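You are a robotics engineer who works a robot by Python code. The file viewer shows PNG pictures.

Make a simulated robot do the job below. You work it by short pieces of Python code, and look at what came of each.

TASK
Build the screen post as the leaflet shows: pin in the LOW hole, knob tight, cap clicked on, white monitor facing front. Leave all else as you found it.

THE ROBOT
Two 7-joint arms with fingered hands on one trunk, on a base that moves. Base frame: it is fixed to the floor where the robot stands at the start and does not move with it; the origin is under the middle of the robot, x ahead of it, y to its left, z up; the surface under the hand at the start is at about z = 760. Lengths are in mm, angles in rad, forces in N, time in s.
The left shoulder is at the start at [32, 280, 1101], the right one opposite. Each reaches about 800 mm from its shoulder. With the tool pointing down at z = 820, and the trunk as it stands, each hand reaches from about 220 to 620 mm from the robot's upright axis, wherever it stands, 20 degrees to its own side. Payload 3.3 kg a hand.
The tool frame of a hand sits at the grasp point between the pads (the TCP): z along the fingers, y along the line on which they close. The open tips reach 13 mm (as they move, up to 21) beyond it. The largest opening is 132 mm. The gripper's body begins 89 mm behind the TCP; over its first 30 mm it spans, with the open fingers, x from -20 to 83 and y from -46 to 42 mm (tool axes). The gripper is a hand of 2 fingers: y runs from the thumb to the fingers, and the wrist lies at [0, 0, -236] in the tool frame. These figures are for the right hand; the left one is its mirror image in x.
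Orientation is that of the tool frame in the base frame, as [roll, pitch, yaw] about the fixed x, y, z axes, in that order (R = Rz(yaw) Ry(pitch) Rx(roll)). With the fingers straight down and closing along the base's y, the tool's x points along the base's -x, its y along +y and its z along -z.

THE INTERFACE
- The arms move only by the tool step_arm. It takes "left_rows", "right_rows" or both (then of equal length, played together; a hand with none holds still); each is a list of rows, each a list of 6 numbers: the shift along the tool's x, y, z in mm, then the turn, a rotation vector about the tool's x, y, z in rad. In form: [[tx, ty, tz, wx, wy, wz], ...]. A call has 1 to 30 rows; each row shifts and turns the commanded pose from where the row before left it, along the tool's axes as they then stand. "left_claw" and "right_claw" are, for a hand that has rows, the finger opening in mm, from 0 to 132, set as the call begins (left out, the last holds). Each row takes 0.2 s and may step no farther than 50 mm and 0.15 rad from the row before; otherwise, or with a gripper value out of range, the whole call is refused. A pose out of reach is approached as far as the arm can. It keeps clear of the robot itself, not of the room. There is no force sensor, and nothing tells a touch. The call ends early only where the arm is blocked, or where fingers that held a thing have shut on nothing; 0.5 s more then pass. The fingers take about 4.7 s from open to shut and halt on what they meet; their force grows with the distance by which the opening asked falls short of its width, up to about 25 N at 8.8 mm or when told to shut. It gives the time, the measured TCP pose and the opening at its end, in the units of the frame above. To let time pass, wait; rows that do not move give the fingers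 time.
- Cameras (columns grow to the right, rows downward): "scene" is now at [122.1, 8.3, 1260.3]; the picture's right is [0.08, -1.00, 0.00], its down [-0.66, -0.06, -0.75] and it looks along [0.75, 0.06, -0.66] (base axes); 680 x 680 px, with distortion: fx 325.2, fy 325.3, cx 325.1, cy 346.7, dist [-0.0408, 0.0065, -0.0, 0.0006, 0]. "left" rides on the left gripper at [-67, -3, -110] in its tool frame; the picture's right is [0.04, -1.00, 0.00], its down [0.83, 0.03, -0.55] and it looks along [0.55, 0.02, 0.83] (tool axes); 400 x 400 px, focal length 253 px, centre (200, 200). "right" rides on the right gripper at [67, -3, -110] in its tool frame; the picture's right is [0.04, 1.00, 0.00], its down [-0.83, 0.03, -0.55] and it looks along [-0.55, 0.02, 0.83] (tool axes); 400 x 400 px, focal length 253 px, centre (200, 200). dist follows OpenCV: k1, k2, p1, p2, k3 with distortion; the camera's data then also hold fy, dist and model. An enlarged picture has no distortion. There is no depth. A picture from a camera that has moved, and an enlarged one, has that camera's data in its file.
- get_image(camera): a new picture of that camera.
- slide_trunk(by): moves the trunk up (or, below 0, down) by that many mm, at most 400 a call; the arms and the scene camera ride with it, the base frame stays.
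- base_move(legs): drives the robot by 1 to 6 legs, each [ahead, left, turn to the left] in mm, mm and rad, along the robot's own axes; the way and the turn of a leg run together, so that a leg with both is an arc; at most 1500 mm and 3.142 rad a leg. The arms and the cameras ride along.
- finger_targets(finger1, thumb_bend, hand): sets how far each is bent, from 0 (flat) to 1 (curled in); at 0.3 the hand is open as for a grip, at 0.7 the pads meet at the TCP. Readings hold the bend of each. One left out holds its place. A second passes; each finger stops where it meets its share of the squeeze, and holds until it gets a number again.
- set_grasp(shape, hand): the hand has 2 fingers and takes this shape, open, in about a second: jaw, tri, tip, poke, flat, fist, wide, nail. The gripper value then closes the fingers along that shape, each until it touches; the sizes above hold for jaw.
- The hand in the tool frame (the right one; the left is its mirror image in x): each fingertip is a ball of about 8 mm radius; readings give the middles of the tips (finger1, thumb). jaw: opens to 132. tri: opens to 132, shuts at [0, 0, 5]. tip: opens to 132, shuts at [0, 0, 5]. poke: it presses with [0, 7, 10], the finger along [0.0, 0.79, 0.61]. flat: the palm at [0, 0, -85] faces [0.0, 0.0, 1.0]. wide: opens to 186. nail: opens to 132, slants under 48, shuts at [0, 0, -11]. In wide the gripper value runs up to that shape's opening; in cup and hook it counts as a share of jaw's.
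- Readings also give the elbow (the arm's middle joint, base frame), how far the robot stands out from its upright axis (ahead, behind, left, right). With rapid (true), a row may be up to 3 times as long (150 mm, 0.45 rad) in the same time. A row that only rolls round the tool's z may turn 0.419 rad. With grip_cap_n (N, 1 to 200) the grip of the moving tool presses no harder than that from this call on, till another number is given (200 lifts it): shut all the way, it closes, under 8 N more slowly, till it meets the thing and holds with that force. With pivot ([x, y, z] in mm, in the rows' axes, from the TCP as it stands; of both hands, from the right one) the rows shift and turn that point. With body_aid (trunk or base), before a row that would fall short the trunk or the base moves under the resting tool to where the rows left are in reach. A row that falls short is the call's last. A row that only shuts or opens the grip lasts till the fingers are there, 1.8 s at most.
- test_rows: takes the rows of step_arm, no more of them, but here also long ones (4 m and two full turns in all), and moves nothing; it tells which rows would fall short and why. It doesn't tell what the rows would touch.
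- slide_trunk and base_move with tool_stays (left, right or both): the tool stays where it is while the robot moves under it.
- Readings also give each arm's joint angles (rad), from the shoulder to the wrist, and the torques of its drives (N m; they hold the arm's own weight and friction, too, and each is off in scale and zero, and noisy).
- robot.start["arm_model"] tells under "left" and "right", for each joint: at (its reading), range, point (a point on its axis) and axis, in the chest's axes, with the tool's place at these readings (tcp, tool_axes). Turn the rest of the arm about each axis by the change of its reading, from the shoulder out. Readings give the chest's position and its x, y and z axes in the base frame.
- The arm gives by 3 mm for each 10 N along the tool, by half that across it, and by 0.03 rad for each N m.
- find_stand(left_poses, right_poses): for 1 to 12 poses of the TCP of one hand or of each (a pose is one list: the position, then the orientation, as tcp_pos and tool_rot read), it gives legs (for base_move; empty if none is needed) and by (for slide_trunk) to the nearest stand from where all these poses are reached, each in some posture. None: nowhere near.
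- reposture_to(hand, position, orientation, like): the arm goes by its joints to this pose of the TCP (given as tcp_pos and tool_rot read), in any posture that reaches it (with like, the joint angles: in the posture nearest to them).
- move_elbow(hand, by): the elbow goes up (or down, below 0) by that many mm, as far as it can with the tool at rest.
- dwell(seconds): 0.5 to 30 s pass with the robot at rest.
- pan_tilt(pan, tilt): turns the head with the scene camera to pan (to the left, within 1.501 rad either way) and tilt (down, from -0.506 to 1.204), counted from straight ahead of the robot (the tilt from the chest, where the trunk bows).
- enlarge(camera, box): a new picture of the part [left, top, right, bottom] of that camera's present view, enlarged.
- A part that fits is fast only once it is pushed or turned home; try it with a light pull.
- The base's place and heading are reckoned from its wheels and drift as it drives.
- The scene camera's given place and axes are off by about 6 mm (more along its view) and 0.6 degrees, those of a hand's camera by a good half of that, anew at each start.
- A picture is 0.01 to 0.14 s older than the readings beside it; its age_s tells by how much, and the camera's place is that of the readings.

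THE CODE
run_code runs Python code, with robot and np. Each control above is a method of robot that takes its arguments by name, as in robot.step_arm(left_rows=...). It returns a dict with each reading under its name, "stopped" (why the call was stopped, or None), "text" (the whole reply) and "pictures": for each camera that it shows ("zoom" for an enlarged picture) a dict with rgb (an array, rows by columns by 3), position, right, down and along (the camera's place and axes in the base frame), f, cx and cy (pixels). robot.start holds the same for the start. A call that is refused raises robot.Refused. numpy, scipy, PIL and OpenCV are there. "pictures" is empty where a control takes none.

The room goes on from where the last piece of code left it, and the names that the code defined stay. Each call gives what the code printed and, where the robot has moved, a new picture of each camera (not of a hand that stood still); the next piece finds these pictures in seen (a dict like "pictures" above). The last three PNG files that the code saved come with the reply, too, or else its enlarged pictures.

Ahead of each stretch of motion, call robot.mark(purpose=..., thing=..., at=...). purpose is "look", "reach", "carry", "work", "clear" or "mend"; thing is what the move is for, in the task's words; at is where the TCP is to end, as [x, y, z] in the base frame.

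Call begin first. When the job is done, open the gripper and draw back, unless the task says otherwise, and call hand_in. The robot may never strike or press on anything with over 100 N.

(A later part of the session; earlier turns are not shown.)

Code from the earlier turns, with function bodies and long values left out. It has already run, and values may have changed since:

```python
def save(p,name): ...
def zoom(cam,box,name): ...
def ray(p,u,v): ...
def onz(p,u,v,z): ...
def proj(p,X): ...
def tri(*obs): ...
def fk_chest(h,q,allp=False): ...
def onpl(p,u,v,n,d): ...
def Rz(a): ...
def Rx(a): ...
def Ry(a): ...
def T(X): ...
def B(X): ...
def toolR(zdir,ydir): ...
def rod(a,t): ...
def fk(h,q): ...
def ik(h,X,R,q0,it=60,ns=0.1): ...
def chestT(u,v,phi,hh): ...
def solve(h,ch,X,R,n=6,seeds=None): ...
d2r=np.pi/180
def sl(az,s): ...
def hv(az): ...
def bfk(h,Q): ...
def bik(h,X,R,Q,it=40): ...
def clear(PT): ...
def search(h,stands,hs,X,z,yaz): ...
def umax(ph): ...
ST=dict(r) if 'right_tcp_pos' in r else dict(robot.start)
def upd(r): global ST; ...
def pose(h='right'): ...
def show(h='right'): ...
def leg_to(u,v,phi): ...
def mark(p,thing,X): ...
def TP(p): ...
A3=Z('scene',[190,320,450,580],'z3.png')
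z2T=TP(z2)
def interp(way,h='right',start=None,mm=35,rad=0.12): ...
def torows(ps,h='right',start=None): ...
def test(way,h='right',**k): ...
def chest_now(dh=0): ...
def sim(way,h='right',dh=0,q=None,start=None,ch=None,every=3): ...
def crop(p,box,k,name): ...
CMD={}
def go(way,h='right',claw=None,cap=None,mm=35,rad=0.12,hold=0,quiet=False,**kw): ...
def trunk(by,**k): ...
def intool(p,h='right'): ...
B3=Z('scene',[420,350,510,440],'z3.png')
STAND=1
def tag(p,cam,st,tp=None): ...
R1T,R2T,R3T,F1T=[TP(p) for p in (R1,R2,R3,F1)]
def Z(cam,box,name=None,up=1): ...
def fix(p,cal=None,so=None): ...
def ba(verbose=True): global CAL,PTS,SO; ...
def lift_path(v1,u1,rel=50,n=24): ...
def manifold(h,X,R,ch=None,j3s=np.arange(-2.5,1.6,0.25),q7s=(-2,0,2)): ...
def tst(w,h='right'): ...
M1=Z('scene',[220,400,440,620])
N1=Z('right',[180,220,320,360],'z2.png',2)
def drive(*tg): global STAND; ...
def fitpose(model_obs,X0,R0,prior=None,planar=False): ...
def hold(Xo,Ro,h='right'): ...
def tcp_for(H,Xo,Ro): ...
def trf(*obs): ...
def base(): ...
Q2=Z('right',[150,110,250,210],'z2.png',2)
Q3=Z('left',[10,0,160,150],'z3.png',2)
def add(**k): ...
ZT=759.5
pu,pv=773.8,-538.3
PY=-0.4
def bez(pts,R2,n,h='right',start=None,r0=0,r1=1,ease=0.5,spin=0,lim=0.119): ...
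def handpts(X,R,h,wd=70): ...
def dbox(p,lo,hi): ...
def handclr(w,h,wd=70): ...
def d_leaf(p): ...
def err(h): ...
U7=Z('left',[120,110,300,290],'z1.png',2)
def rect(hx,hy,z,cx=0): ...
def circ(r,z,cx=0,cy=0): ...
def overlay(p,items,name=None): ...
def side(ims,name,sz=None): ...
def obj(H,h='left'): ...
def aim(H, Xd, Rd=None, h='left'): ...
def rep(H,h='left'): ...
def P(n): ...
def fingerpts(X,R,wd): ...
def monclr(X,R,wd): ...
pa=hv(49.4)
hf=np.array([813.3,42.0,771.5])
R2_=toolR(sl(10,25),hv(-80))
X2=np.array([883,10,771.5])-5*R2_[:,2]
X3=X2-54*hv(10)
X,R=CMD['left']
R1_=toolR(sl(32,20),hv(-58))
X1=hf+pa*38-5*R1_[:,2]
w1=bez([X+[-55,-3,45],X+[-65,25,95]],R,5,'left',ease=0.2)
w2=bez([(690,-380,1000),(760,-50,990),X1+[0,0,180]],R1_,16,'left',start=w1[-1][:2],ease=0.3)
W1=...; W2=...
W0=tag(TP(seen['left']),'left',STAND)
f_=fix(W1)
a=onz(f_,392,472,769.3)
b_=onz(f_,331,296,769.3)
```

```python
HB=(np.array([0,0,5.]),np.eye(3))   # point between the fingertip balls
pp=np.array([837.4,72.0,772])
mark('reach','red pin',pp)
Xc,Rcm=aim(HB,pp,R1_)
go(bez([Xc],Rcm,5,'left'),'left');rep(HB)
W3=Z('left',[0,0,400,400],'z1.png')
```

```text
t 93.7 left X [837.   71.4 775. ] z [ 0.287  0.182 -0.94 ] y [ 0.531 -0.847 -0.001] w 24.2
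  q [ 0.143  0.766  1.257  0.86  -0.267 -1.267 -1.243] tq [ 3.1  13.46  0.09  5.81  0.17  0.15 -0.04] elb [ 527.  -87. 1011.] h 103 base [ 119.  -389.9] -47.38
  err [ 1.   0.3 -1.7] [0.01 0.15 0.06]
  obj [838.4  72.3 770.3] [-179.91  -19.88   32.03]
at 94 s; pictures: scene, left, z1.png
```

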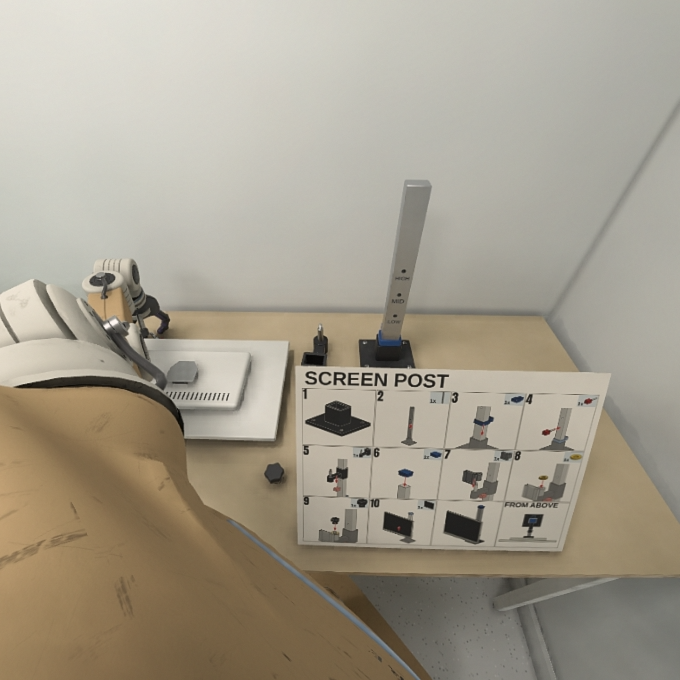

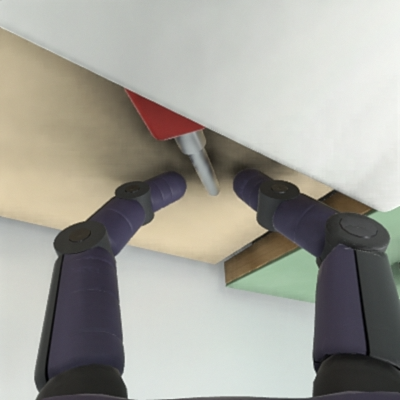

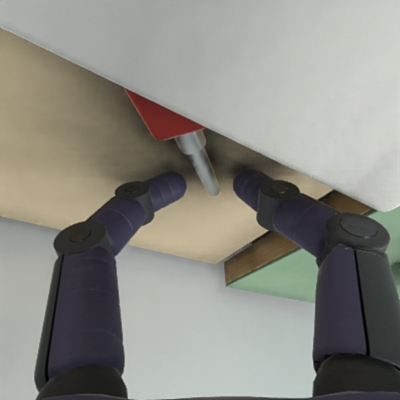

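```python
Xc,Rcm=CMD['left']
go([(Xc+[-1.5,-1,1.2],Rcm)],'left',claw=0,cap=8,hold=6,quiet=True);print(ST['left_gripper_width'],ST['left_fingertips'])
W3=Z('left',[100,60,320,280],'z1.png')
R2_=toolR(sl(8,18),hv(-82));p2=np.array([888,22,772.5])
Xc,Rcm=aim(HB,p2,R2_)
w=bez([CMD['left'][0]+[25,0,0],Xc],Rcm,8,'left')
if ST['left_gripper_width']>2.5 and tst(w,'left'):
    mark('work','red pin',p2);go(w,'left');rep(HB)
```

```text
err [ 2.3 -2.2 -2.2] [0.01 0.15 0.06]
4.9 [[0.3, 7.7, 5.4], [-0.4, -11.0, 3.8]]
every row is in reach
t 97.4 left X [885.5  22.6 777.4] z [ 0.309  0.042 -0.95 ] y [ 0.135 -0.991  0.001] w 4.8
  q [ 0.415  1.011  1.054  0.321 -0.323 -1.051 -1.6  ] tq [ 5.1  15.11  0.45  4.84  0.16  0.14 -0.23] elb [ 576.  -89. 1086.] h 103 base [ 119.  -389.9] -47.38
  err [ 1.3 -1.4 -2.1] [ 0.06 -0.04 -0.16]
  obj [887.   22.8 772.6] [179.97 -18.16   7.79]
at 97 s; pictures: scene, left, z1.png
```

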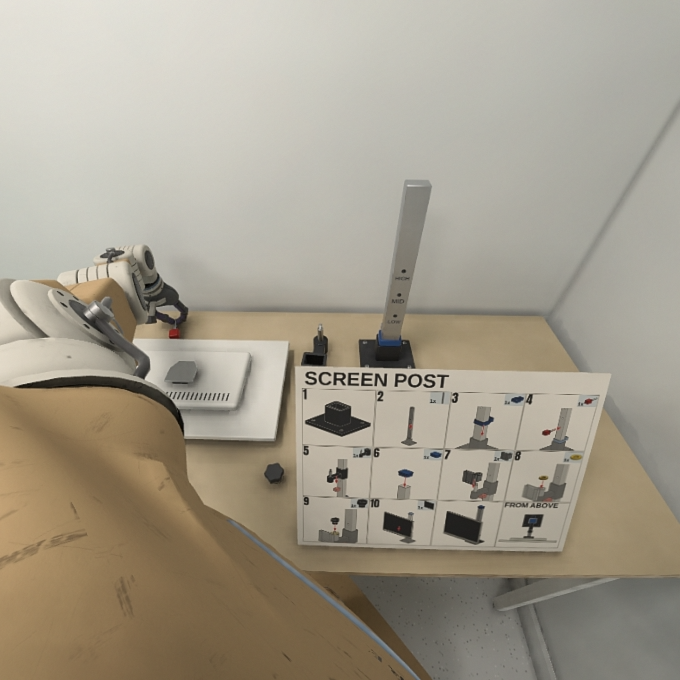

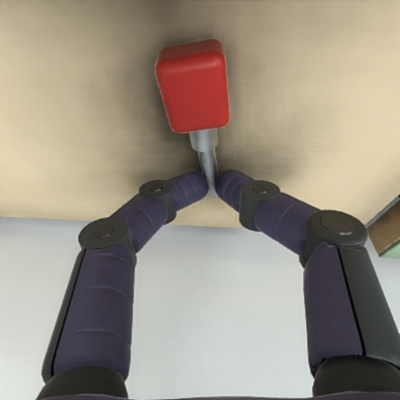

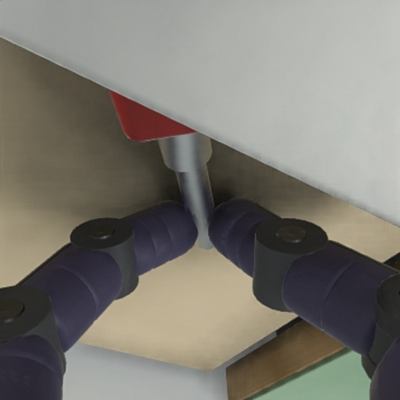

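```python
mark('reach','red pin',(836,10,776))
Xc,Rcm=CMD['left']
go([(Xc,Rcm)],'left',claw=40,quiet=True);print(ST['left_gripper_width'])
W4=Z('left',[110,25,290,205],'z1.png',2)
```

```text
err [ 0.2 -1.2 -1.5] [ 0.05  0.02 -0.1 ]
39.6
at 99 s; pictures: scene, left, z1.png
```

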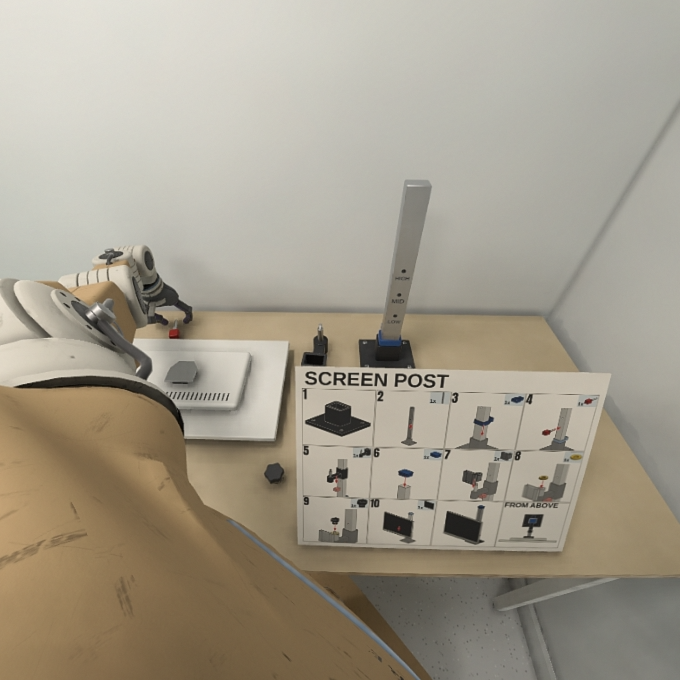

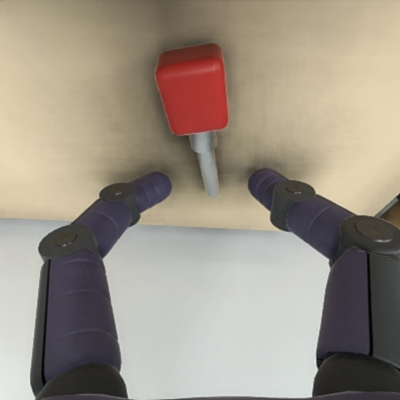

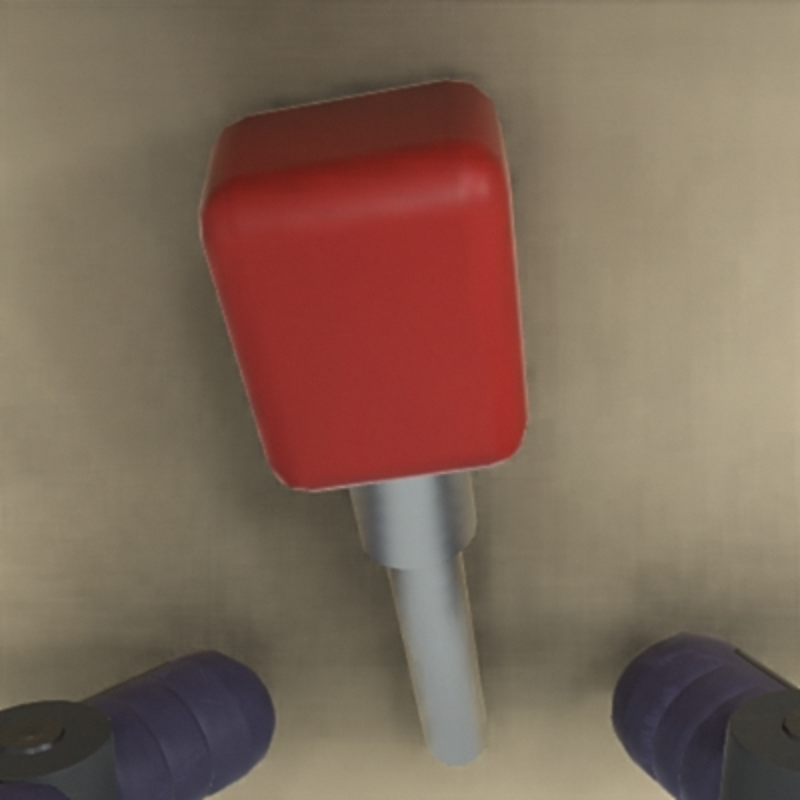

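```python
f_=fix(W4);a=onz(f_,455,740,769.3);b_=onz(f_,419,527,769.3);az=np.arctan2(*(a-b_)[1::-1])/d2r
hl=[onz(f_,*uv,777) for uv in ((203,235),(270,462),(512,185),(527,425))];print(a,b_,az,np.array(hl),[np.arctan2(*(hl[i+1]-hl[i])[1::-1])/d2r for i in (0,2)])
az=np.mean([az]+[np.arctan2(*(hl[i+1]-hl[i])[1::-1])/d2r for i in (0,2)])
hc=np.mean(hl,0);print(hc,(a-hc)@hv(az),(a-hc)@hv(az+90))
R3_=toolR(sl(az,18),hv(az-90));pp=hc+2*hv(az);pp[2]=771.5
print(monclr(pp-5*R3_[:,2],R3_,40))
Xc,Rcm=aim(HB,pp,R3_)
go(bez([Xc],Rcm,5,'left',r1=0.6),'left',quiet=True);rep(HB)
W5=Z('left',[120,120,300,300])
go([aim(HB,pp,R3_)],'left',claw=0,cap=200,hold=4);rep(HB);print(ST['left_fingertips'])
W6=Z('left',[130,130,290,290],'z1.png',2)
```

```text
[894.379  26.879 769.3  ] [861.628  18.65  769.3  ] 14.103888769275256 [[829.973  -1.259 777.   ]
 [849.566   3.876 777.   ]
 [824.27   21.019 777.   ]
 [843.791  25.812 777.   ]] [np.float64(14.686342209499816), np.float64(13.795078707225805)]
[836.9    12.362 777.   ] 59.28435032147367 -0.02145627123223328
13.8
  err [ 0.7 -1.4 -0.2] [-0.1  -0.18 -0.1 ]
  obj [839.4  12.6 772.7] [179.79 -18.16  14.27]
t 102.1 left X [837.2  11.2 775.2] z [ 0.299  0.081 -0.951] y [ 0.244 -0.97  -0.005] w 20.6
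  q [ 0.162  0.71   1.283  0.969 -0.609 -1.339 -1.227] tq [ 3.22 13.89 -0.04  4.85  0.26  0.25 -0.06] elb [ 519. -100. 1004.] h 103 base [ 119.1 -389.9] -47.38
  err [ 0.5 -2.7 -1.3] [ 0.21 -0.15 -0.16]
  obj [838.7  11.6 770.4] [-179.68  -18.05   14.04]
[[-0.2, 16.3, 4.6], [0.1, -17.3, 4.2]]
at 102 s; pictures: scene, left, z1.png
```

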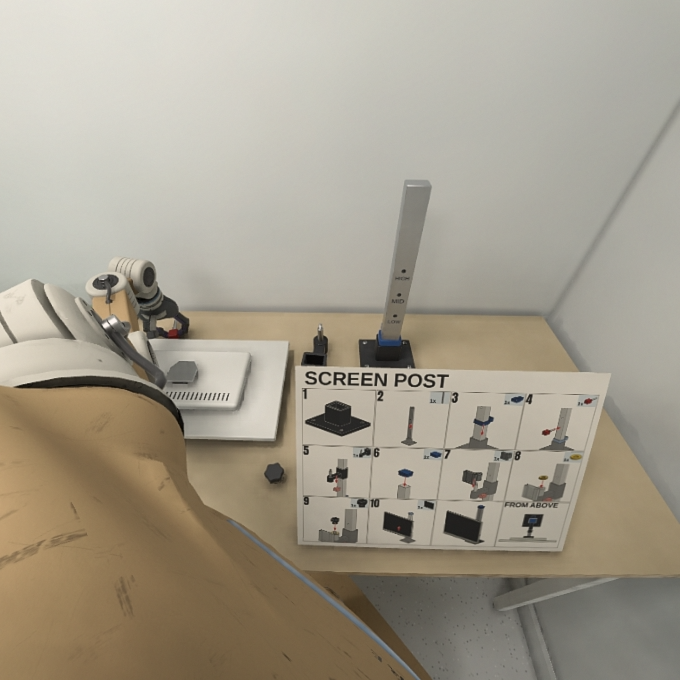

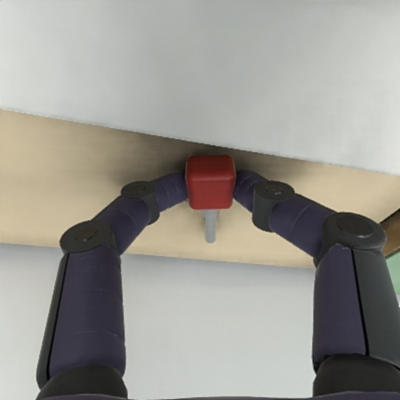

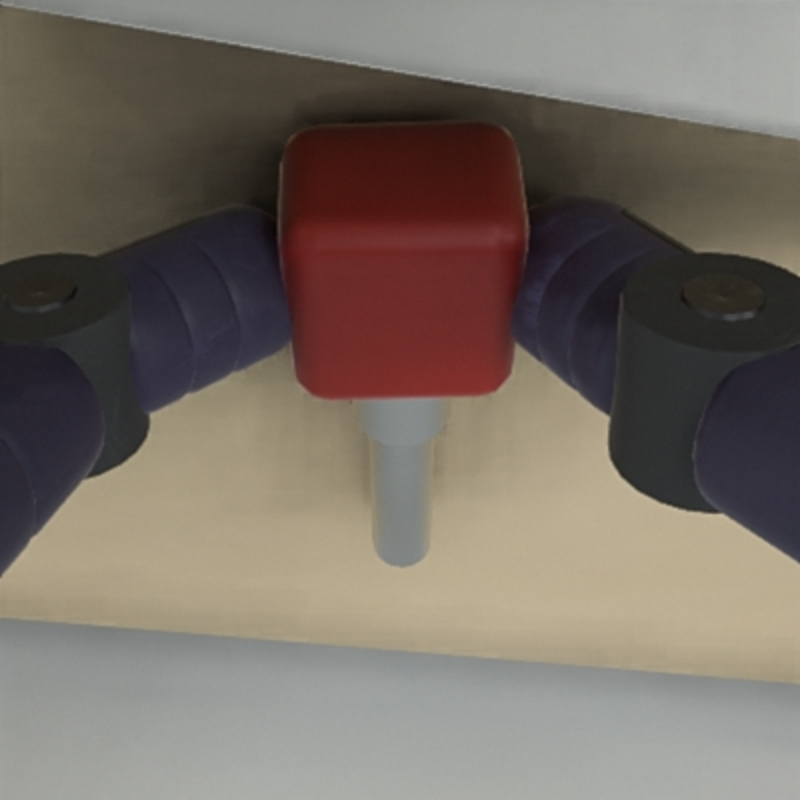

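```python
f_=fix(W6);a=onz(f_,402,541,769.3);b_=onz(f_,403,414,769.3);az2=np.arctan2(*(a-b_)[1::-1])/d2r;print(a,b_,az2)
HPin=hold(a,Rz((az2+az)/2*d2r),'left');print(HPin[0])
HL=PTS['hL'].copy();print(HL)
Xh,Rh=tcp_for(HPin,HL-12*hv(PY),Rz(PY*d2r))
mark('carry','red pin',Xh)
trunk(200)
w=bez([(740,-150,1000),(660,-450,940),Xh+[-35,10,5],Xh],Rh,20,'left');handclr(w,'left',22);sim(w,'left')
print([(o[0]-Xh).round() for o in w[-7:]])
if tst(w,'left'):
    go(w,'left');rep(HPin)
    Y1=Z('left',[130,130,290,290],'z1.png',2)
    c0=proj(TP(robot.get_image(camera='right')['pictures']['right']),HL+[-20,0,0]);print(c0)
    Y2=Z('right',[c0[0]-33,c0[1]-33,c0[0]+33,c0[1]+33],'z2.png',2)
```

```text
[894.106  26.844 769.3  ] [864.615  19.736 769.3  ] 13.55038730956259
[54.277 -1.254 23.899]
[ 759.761 -538.208  905.743]
{'leaf': (41, 13), 'post': (57, 20), 'mon': (107, 9), 'table': (137, 20)}
0 [827.  -6. 977.] [ 0.06  0.78  1.16  0.94 -0.97 -1.22 -0.75] e0.0 elb [ 516.  -76. 1216.] clr 270
3 [785. -94. 980.] [ 0.22  0.39  1.28  1.45 -0.99 -1.6  -0.86] e0.0 elb [ 481. -167. 1152.] clr 161
6 [ 736. -219.  971.] [ 0.15  0.11  0.93  1.79 -0.7  -1.68 -0.83] e0.0 elb [ 418. -217. 1122.] clr 125
9 [ 696. -352.  953.] [ 0.09  0.18  0.34  1.77 -0.5  -1.67 -0.46] e0.0 elb [ 416. -209. 1122.] clr 92
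12 [ 675. -455.  933.] [ 0.26  0.23 -0.09  1.54 -0.39 -1.61 -0.23] e0.0 elb [ 453. -242. 1136.] clr 65
15 [ 672. -513.  920.] [ 0.43  0.21 -0.27  1.29 -0.37 -1.51 -0.14] e0.0 elb [ 474. -282. 1155.] clr 68
18 [ 681. -535.  913.] [ 0.53  0.2  -0.34  1.12 -0.41 -1.42 -0.09] e0.0 elb [ 488. -302. 1170.] clr 78
20 [ 689. -539.  912.] [ 0.58  0.21 -0.36  1.05 -0.46 -1.38 -0.06] e0.0 elb [ 496. -308. 1177.] clr 84
[array([-18.,  41.,  12.]), array([-17.,  26.,   8.]), array([-15.,  16.,   5.]), array([-11.,   9.,   3.]), array([-8.,  4.,  2.]), array([-4.,  1.,  1.]), array([0., 0., 0.])]
every row is in reach
t 110.3 left X [ 688.8 -538.1  908.8] z [ 0.314  0.011 -0.949] y [ 0.003 -1.    -0.01 ] w 21.2
  q [ 0.595  0.248 -0.389  1.061 -0.674 -1.36   0.166] tq [13.39  1.53  2.01  4.81  0.38  0.01 -0.1 ] elb [ 504. -309. 1182.] h 302 base [ 119.  -389.9] -47.38
  err [ 0.1  1.1 -2.8] [ 0.27 -0.23  0.32]
  obj [ 747.9 -536.6  903.1] [ 0.27 -0.23 -0.08]
[204.629 157.623]
at 110 s; pictures: scene, right, left, z1.png, z2.png
```

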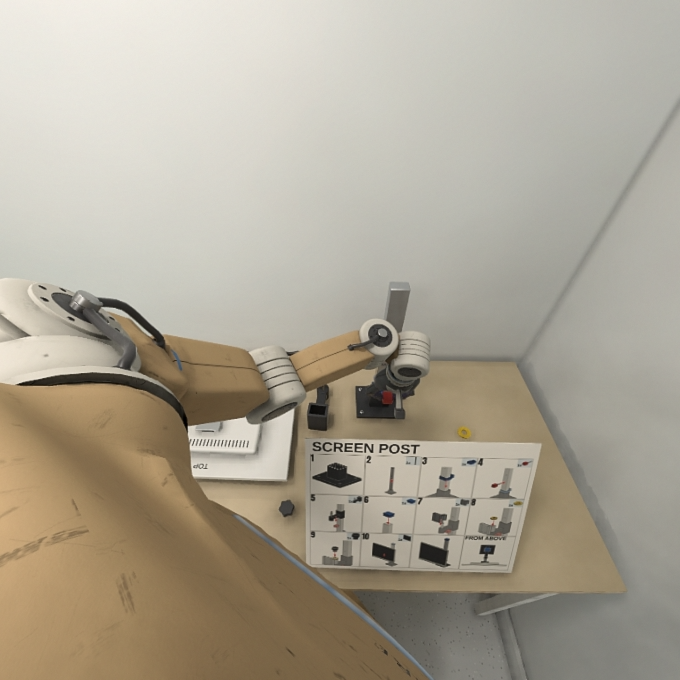

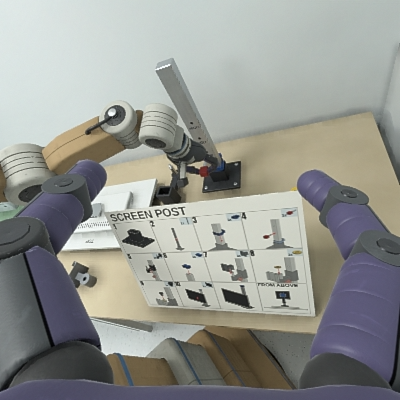

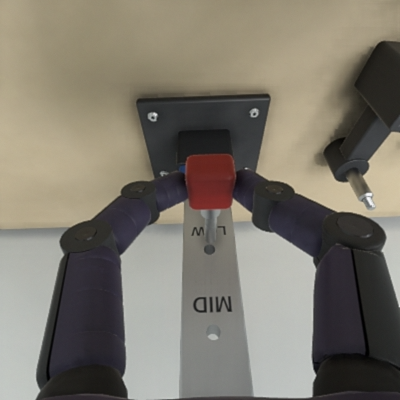

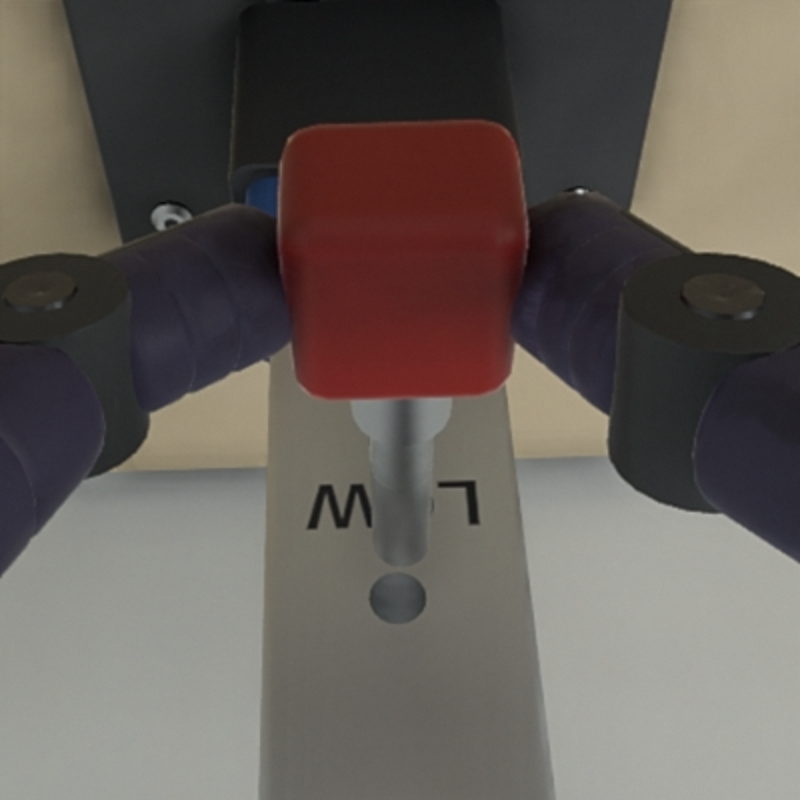

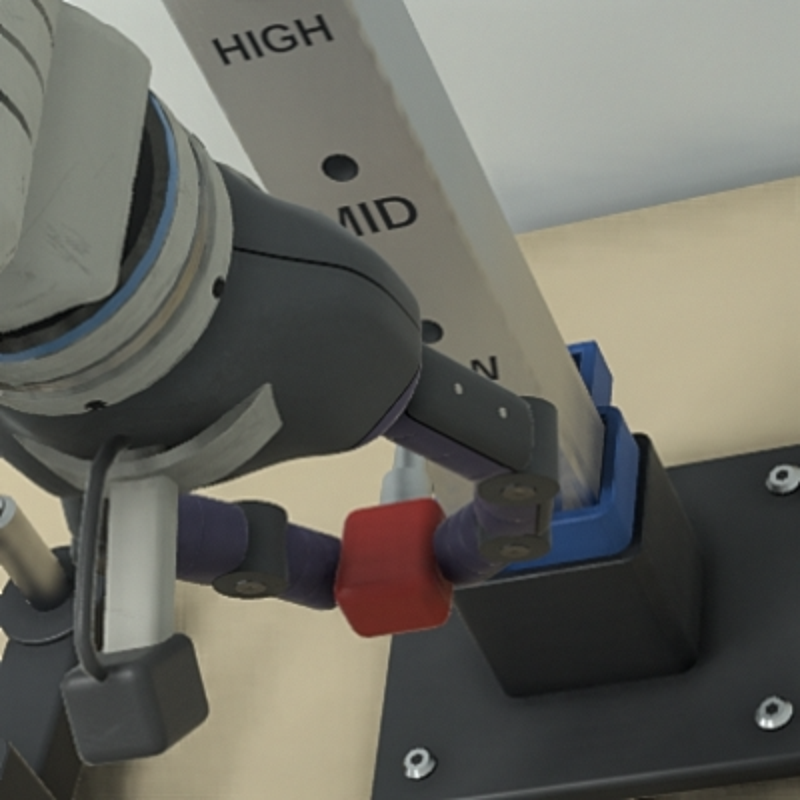

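```python
Y0=tag(TP(seen['left']),'left',STAND)
add(hL=[(Y1,398,598)],hM=[(Y0,214,333),(Y2,340.5,167)],sFL=[(Y0,254.5,113.5),(Y2,419,760)],sFR=[(Y0,152.5,118),(Y2,773,709)],sBR=[(Y1,171,220),(Y2,783,476)])
ba(False);print(P('hL'),P('hM'),P('hH'))
print('hole',onpl(fix(Y1),398,598,[1,0,0],PTS['hL'][0]),trf((Y1,398,598),(Y2,426.5,331)),trf((Y0,214,333),(Y2,340.5,167)))
Xn,Rn=obj(HPin)
def circx(r,x): return [(x,r*np.cos(a),r*np.sin(a)) for a in np.linspace(0,2*np.pi,31)]
it=[(Xn,Rn,[circx(4,0),circx(6,-33),circx(4,-33),circx(4,-20),rect(14,12,10,-59.3),rect(14,12,-10,-59.3)],'yellow'),(PTS['hL'],np.eye(3),[circx(4.4,0)],'red')]
side([overlay(Y1,it).crop((250,100,560,660)),overlay(Y2,it).crop((300,300,500,660)).resize((400,720))],'z1.png')
```

```text
rms 0.58 max 3.4
scene [ 0.46 -0.01  0.39] [ 3.  -2.5  7.3]
right [ 0.05 -0.17 -0.17] [-1.5  2.7  0.1]
left [ 0.33  0.02 -0.13] [-5.5  1.   0.9]
{0: array([-3.578,  3.343, -0.002]), 1: array([-5.107, -1.15 ,  0.016]), 2: array([-3.673, -2.028,  0.01 ])}
[ 759.8 -538.2  905.7] [ 758.9 -538.2  961.2] [ 759.9 -538.5 1015.4]
hole [ 759.847 -538.052  905.76 ] (array([ 759.375, -538.252,  905.761]), [0.3, 0.3]) (array([ 758.796, -538.27 ,  961.268]), [0.4, 0.4])
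at 110 s; pictures: z1.png
```

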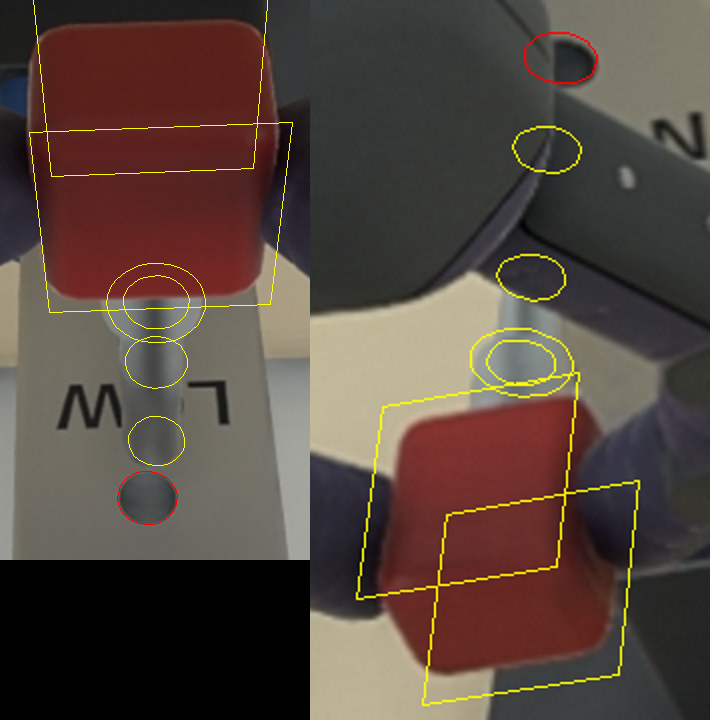

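```python
def camR(p): q=fix(p);return q['position'],np.column_stack([q['right'],q['down'],q['along']])
def carry(X,p0,p1):
    o0,R0=camR(p0);o1,R1=camR(p1);return o1+R1@R0.T@(X-o0)
a=onz(fix(W6),401,540.5,769.3)
tipn=carry(a,W6,Y1);HL=onpl(fix(Y1),398,598,[1,0,0],759.6);print(tipn,HL,HL-tipn)
HPin=hold(tipn,obj(HPin)[1],'left')
mark('work','red pin',Xh+[45,0,0])
go([(*aim(HPin,HL-4*hv(PY)),4)],'left',quiet=True);rep(HPin)
Y3=Z('left',[170,200,250,280],'z1.png',2)
print(carry(a,W6,Y3))
```

```text
[ 745.86  -537.452  904.189] [ 759.6   -538.056  905.889] [13.74  -0.604  1.7  ]
  err [ 0.8  1.3 -1.8] [ 0.27 -0.17  0.21]
  obj [ 756.3 -538.   906.8] [ 0.27 -0.17 -0.19]
[ 756.168 -538.742  904.25 ]
at 111 s; pictures: scene, left, z1.png
```

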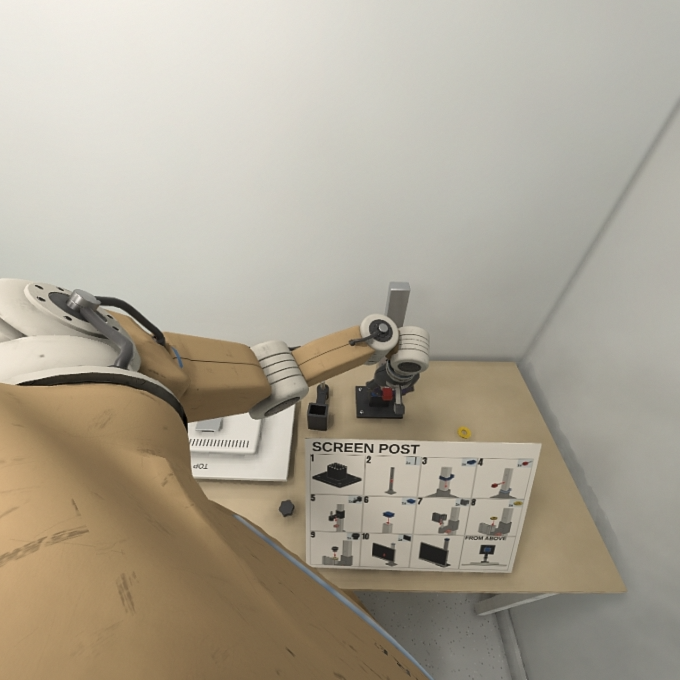

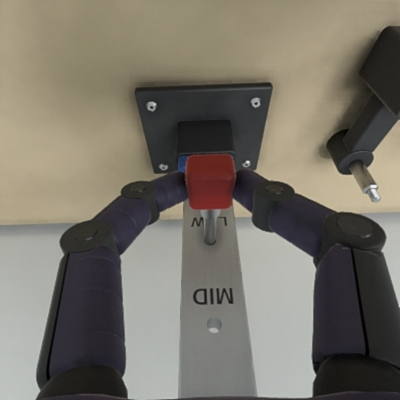

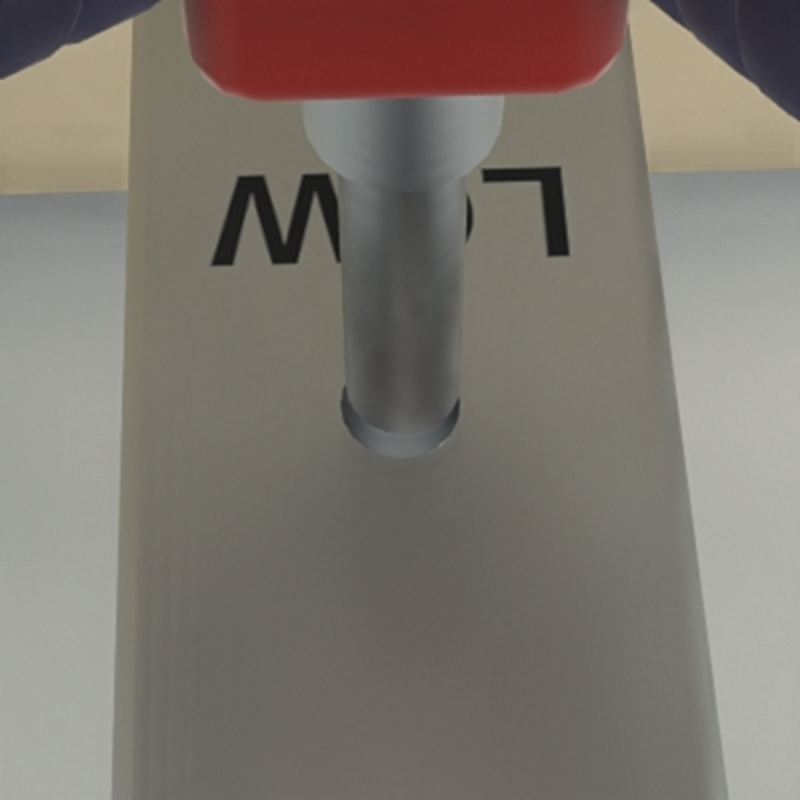

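```python
tipn=carry(a,W6,Y3);h_=onpl(fix(Y3),400.5,404,[1,0,0],759.6);d=h_-tipn;print(tipn,h_,d)
Xc,Rcm=CMD['left'];d[0]=0
if np.abs(d).max()<2:
    go([(Xc+d+1.5*hv(PY),Rcm,2.5),(Xc+d+15*hv(PY),Rcm,2.5)],'left');rep(HPin)
    Y4=Z('left',[130,130,290,290],'z1.png',2)
```

```text
[ 756.168 -538.742  904.25 ] [ 759.6   -538.826  904.147] [ 3.432 -0.083 -0.103]
t 113.0 left X [ 713.4 -539.1  912.1] z [ 0.313  0.011 -0.95 ] y [ 0.003 -1.    -0.01 ] w 21.2
  q [ 0.665  0.26  -0.401  0.944 -0.646 -1.295  0.112] tq [14.15  1.91  1.87  4.84  0.34  0.08 -0.14] elb [ 518. -313. 1197.] h 302 base [ 119.  -389.9] -47.38
  err [-0.   1.  -1.1] [ 0.27 -0.17  0.32]
  obj [ 770.5 -538.4  907.4] [ 0.27 -0.17 -0.08]
at 113 s; pictures: scene, left, z1.png
```

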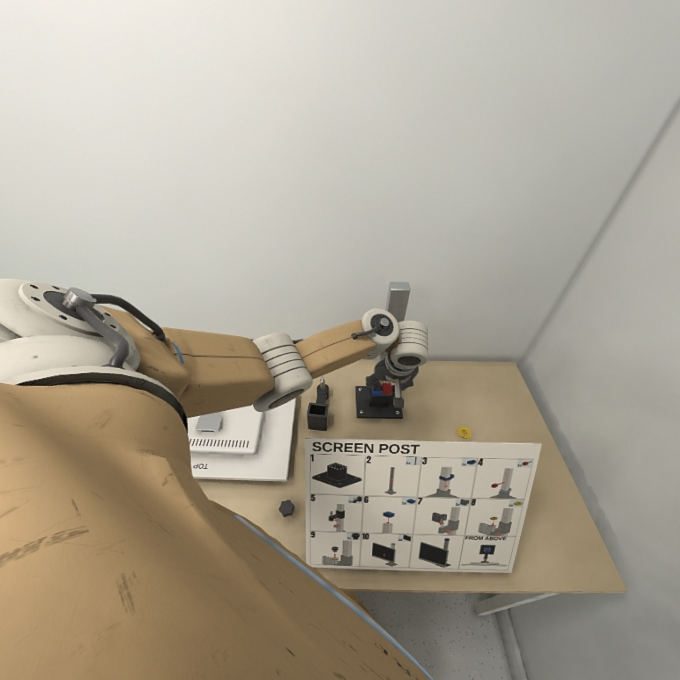

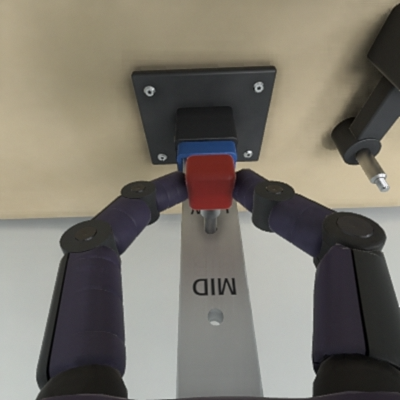

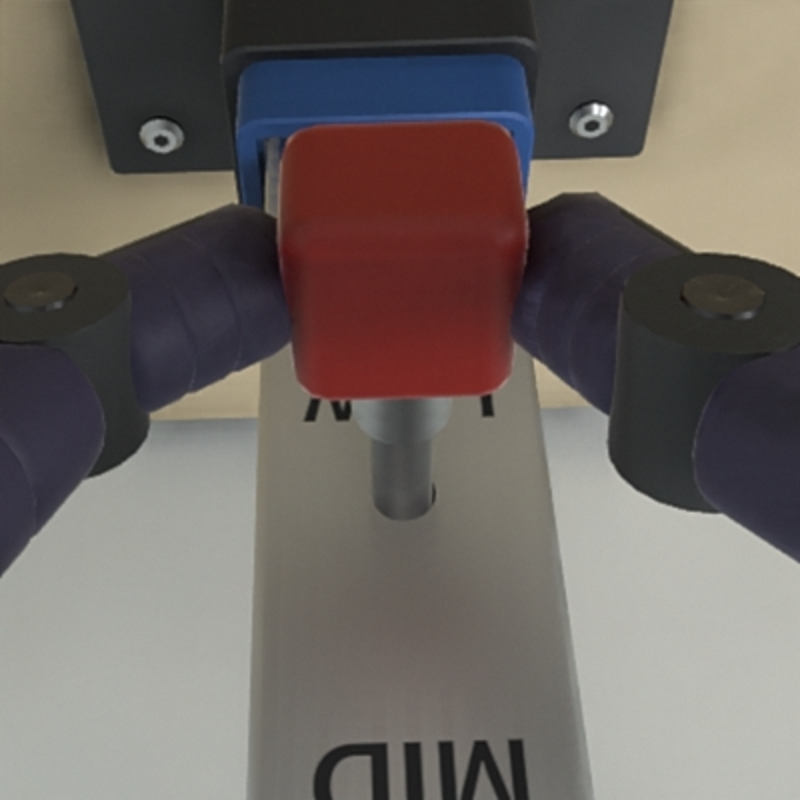

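```python
def force(tq0,h='left'):
    q=np.array(ST[h+'_joint angles']);x,R,P_,A=fk(h,q);c_,Rch=chest_now();J=np.cross(A,x-P_)@Rch.T/1000
    W=np.array([1,1,2,2,5,5,5.]);return np.linalg.lstsq(J*W[:,None],(np.array(ST[h+'_joint torques'])-tq0)*W,rcond=None)[0].round(1)
tq0=np.array(ST['left_joint torques'])
Xc,Rcm=CMD['left']
mark('work','red pin',Xc+22*hv(PY))
go([(Xc+18*hv(PY)+[0,0.3,-0.7],Rcm,4.5),(Xc+26*hv(PY)+[0,0.3,-0.7],Rcm,2.7)],'left');rep(HPin);print(force(tq0))
Y4=Z('left',[130,130,290,290],'z1.png',2)
Y2=Z('right',[c0[0]-33,c0[1]-33,c0[0]+33,c0[1]+33],'z2.png',2)
```

```text
t 114.9 left X [ 736.9 -538.8  911.6] z [ 0.31   0.012 -0.951] y [ 0.001 -1.    -0.012] w 21.4
  q [ 0.747  0.264 -0.429  0.784 -0.597 -1.206  0.037] tq [17.01  4.09  1.79  5.06  1.41  0.07 -0.12] elb [ 531. -326. 1215.] h 303 base [ 119.  -389.9] -47.38
  err [-2.6  1.1 -0.9] [ 0.38 -0.    0.19]
  obj [ 793.9 -538.3  906.8] [ 0.38  0.   -0.21]
[ 6.6 -0.4 -0.2]
at 115 s; pictures: scene, left, z1.png, z2.png
```

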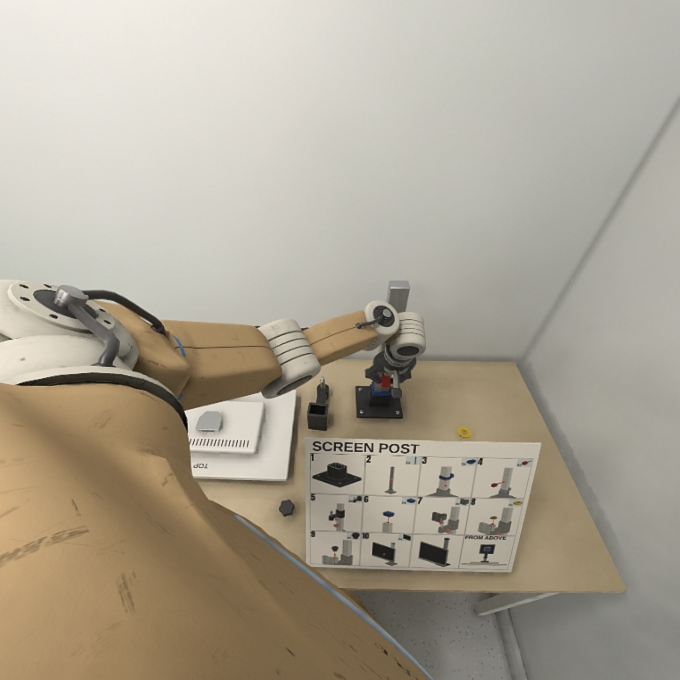

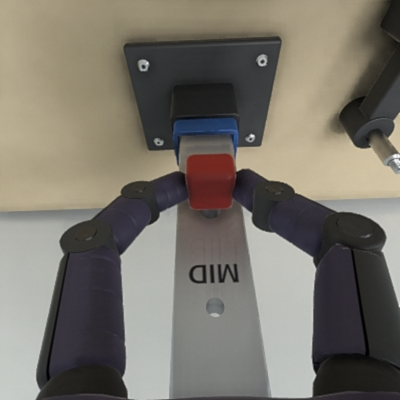

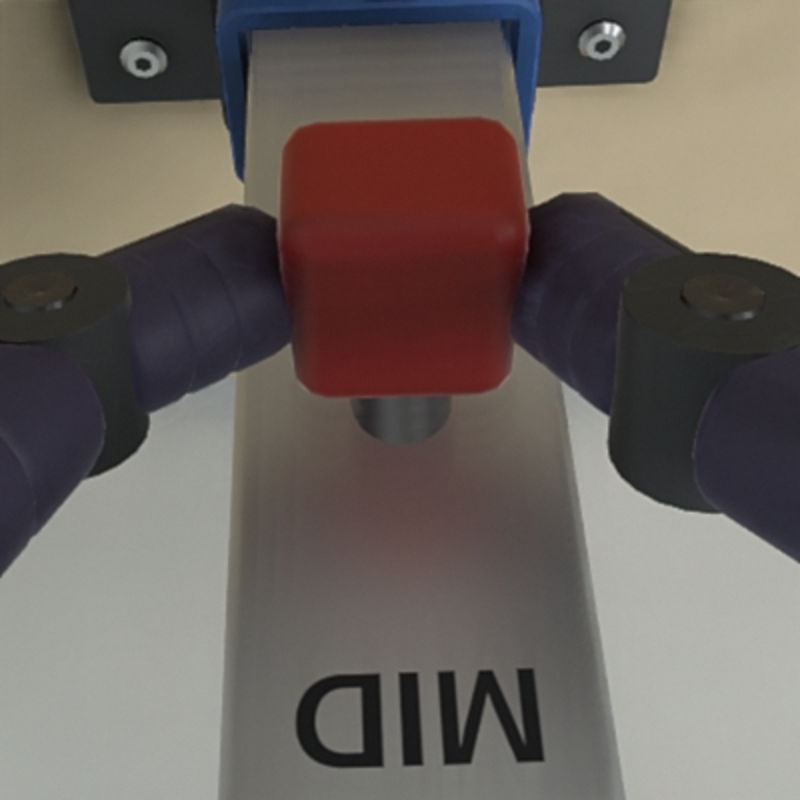

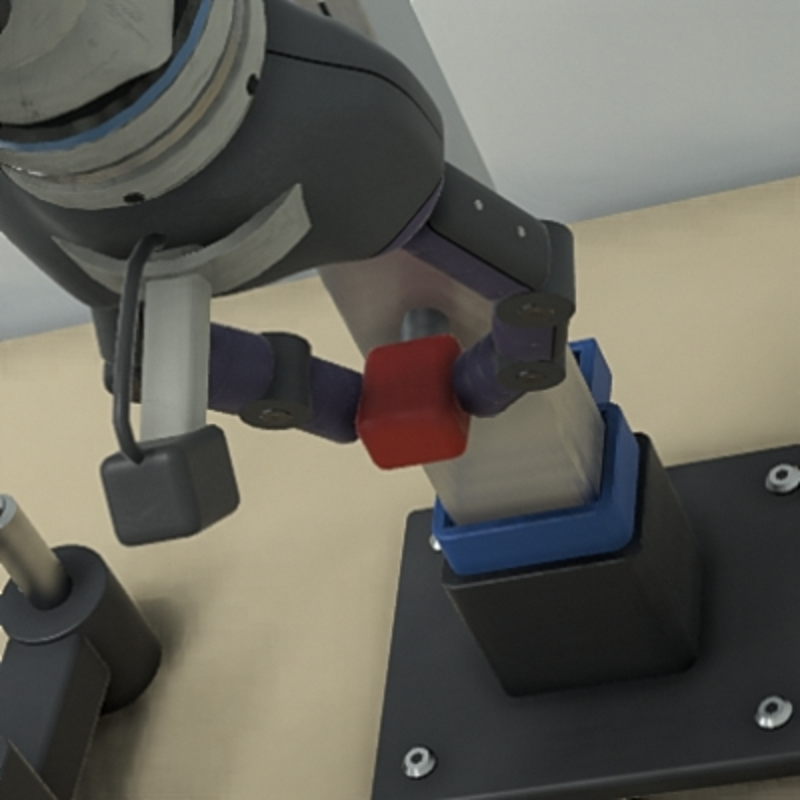

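```python
SL=np.mean([PTS[k] for k in ('slA','slB','slC','slD')],0);stud=PTS['studtop'];aaz=np.arctan2(*(stud-SL)[1::-1]);print(SL,stud,aaz/d2r,np.linalg.norm((stud-SL)[:2]))
Xa=np.array([SL[0],SL[1],ZT]);Ra=Rz(aaz)
def box(x0,x1,hy,z0,z1): 
    a=rect((x1-x0)/2,hy,z0,(x0+x1)/2);b=rect((x1-x0)/2,hy,z1,(x0+x1)/2);return [a,b]+[[a[i],b[i]] for i in range(4)]
armL=box(-20.5,20.5,26.5,0,70)+box(20.5,82,12,10,34)+[circ(18,0,96),circ(18,36,96),circ(6,36,96),circ(6,76,96),circ(4,88,96)]
it=[(Xa,Ra,armL,'yellow')]
side([overlay(Q3,it).crop((50,30,530,460)),overlay(Q2,it).crop((20,400,300,780)),overlay(B3,it).crop((130,50,420,600)),overlay(U7,it).crop((0,440,230,750))],'z1.png')
for s_ in (12,18):
  Rg=toolR(sl(aaz/d2r+180,s_),hv(aaz/d2r+90));Ga=Xa+Ra@[41,0,26]-5*Rg[:,2]
  for dh in (-50,-100,-150,-200):
    mf=manifold('left',Ga,Rg,ch=chest_now(dh));print(s_,dh,len(mf))
    for q,p in mf[::2]:print('   ',q.round(2),p[3].round(),round(clear(p[None])[0]))
```

```text
[ 700.445 -366.539  829.682] [ 795.845 -376.605  847.063] -6.02319059713739 95.93045427076113
12 -50 0
12 -100 1
    [ 0.95  0.44  0.25  0.04 -0.28 -1.26  2.04] [ 587. -294. 1176.] 100
12 -150 5
    [ 1.35  0.52 -2.5   0.53 -0.82  0.88 -2.07] [ 601. -312. 1175.] 100
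    [ 0.68  0.32  0.5   0.78 -0.34 -1.74  2.06] [ 543. -286. 1060.] 16
    [ 1.1   0.33  0.5   0.06  0.93 -1.25  0.93] [ 586. -329. 1153.] 83
12 -200 9
    [ 1.56  0.62 -2.5   0.8  -0.91  0.78 -2.06] [ 617. -293. 1179.] 100
    [ 1.13  0.58  0.    0.08 -1.27 -1.29  2.96] [ 611. -277. 1126.] 86
    [ 0.68  0.32  0.25  0.98  0.41 -1.95  1.48] [ 540. -291. 1009.] 6
    [ 0.68  0.28  0.5   1.01 -0.2  -1.95  1.94] [ 536. -293. 1005.] 4
    [ 1.21  0.33  0.5   0.05  1.27 -1.26  0.63] [ 593. -337. 1133.] 65
18 -50 0
18 -100 0
18 -150 0
18 -200 4
    [ 0.82  0.35  0.25  0.7   0.42 -1.91  1.44] [ 562. -304. 1041.] 7
    [ 0.8   0.35  0.5   0.74 -0.26 -1.91  1.99] [ 561. -295. 1035.] 13
at 115 s; pictures: z1.png
```

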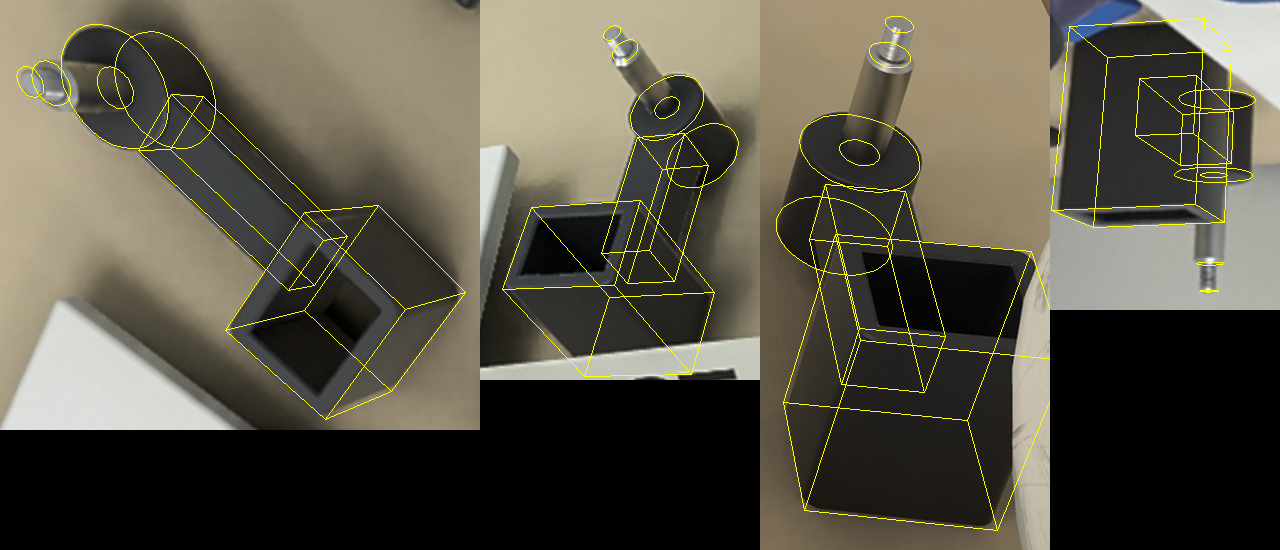

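```python
Rg=toolR(sl(aaz/d2r+180,3),hv(aaz/d2r+90));pa_=Xa+Ra@[42.5,0,27];Ga=pa_-5*Rg[:,2]
for q,p in manifold('left',Ga,Rg,ch=chest_now(-85)):print('   ',q.round(2),p[3].round(),round(clear(p[None])[0]))
Xc,Rcm=CMD['left'];X0=Xc-3*hv(PY)
mark('clear','red pin',X0+[-50,0,45])
go([(X0,Rcm)],'left',claw=46,quiet=True)
w1=bez([X0+[-25,0,20],X0+[-50,15,45]],Rcm,4,'left',ease=0)
w2=bez([(655,-470,985),(700,-390,975),Ga+[0,0,165]],Rg,16,'left',start=w1[-1][:2],spin=174,ease=0.15,lim=0.149)
handclr(w1+w2,'left',46);handclr((w1+w2)[3:],'left',46);sim(w1+w2,'left');print(len(w1+w2))
print([round((dbox(p,(pu-14,pv-20,760),(pu+14,pv+20,1175))-r).min()) for p,r in [handpts(o[0],o[1],'left',46) for o in w2]])
tst(w1+w2,'left')
Y5=Z('left',[130,130,290,290],'z1.png')
```

```text
[ 1.28  0.56 -2.5   0.74 -0.56  0.55 -1.84] [ 601. -295. 1225.] 105
    [ 1.21  0.56 -2.25  0.62 -0.76  0.49 -2.07] [ 596. -295. 1212.] 105
    [ 1.12  0.5  -2.    0.38 -0.95  0.43 -2.33] [ 583. -309. 1193.] 105
    [ 0.85  0.52 -0.25  0.24 -0.99 -0.89  2.89] [ 582. -276. 1173.] 105
    [ 0.74  0.5   0.    0.41 -0.94 -1.09  2.8 ] [ 570. -262. 1150.] 98
    [ 0.63  0.43  0.25  0.59 -0.79 -1.29  2.59] [ 549. -258. 1124.] 76
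    [ 0.73  0.18  0.5   0.6   0.78 -1.3   1.05] [ 525. -325. 1124.] 36
    [ 0.89  0.2   0.75  0.35  0.96 -1.01  0.79] [ 550. -335. 1160.] 74
  err [ 0.9  1.4 -0.8] [0.27 0.06 0.27]
{'leaf': (52, 4), 'post': (19, 17), 'mon': (113, 25), 'table': (148, 0)}
{'leaf': (52, 2), 'post': (19, 15), 'mon': (113, 23), 'table': (160, 0)}
0 [ 724. -539.  923.] [ 0.72  0.27 -0.4   0.88 -0.67 -1.28  0.11] e0.0 elb [ 527. -321. 1206.] clr 116
3 [ 686. -525.  958.] [ 0.55  0.2  -0.13  1.24 -0.91 -1.57  0.2 ] e0.0 elb [ 496. -306. 1174.] clr 89
6 [ 678. -504.  966.] [ 0.51  0.13 -0.07  1.31 -0.66 -1.76  0.27] e0.0 elb [ 479. -311. 1165.] clr 82
9 [ 676. -479.  972.] [ 0.5   0.13 -0.05  1.33 -0.38 -1.86  0.38] e0.0 elb [ 477. -310. 1163.] clr 81
12 [ 681. -452.  974.] [ 0.5   0.16 -0.02  1.33 -0.12 -1.93  0.52] e0.0 elb [ 483. -303. 1164.] clr 83
15 [ 691. -426.  974.] [ 0.5   0.19  0.04  1.31  0.08 -1.95  0.7 ] e0.0 elb [ 490. -295. 1166.] clr 86
18 [ 705. -403.  970.] [ 0.5   0.22  0.12  1.28  0.22 -1.94  0.92] e0.0 elb [ 497. -286. 1168.] clr 90
21 [ 722. -385.  965.] [ 0.5   0.24  0.19  1.24  0.35 -1.9   1.15] e0.0 elb [ 503. -280. 1170.] clr 94
24 [ 738. -374.  959.] [ 0.52  0.26  0.23  1.18  0.49 -1.84  1.37] e0.0 elb [ 508. -279. 1173.] clr 98
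25 [ 743. -371.  956.] [ 0.53  0.26  0.23  1.16  0.54 -1.81  1.43] e0.0 elb [ 510. -280. 1175.] clr 99
26
[61, 61, 59, 56, 49, 42, 36, 35, 39, 43, 39, 37, 27, 19, 22, 34, 48, 62, 77, 86, 86, 85]
every row is in reach
at 116 s; pictures: scene, left, z1.png
```

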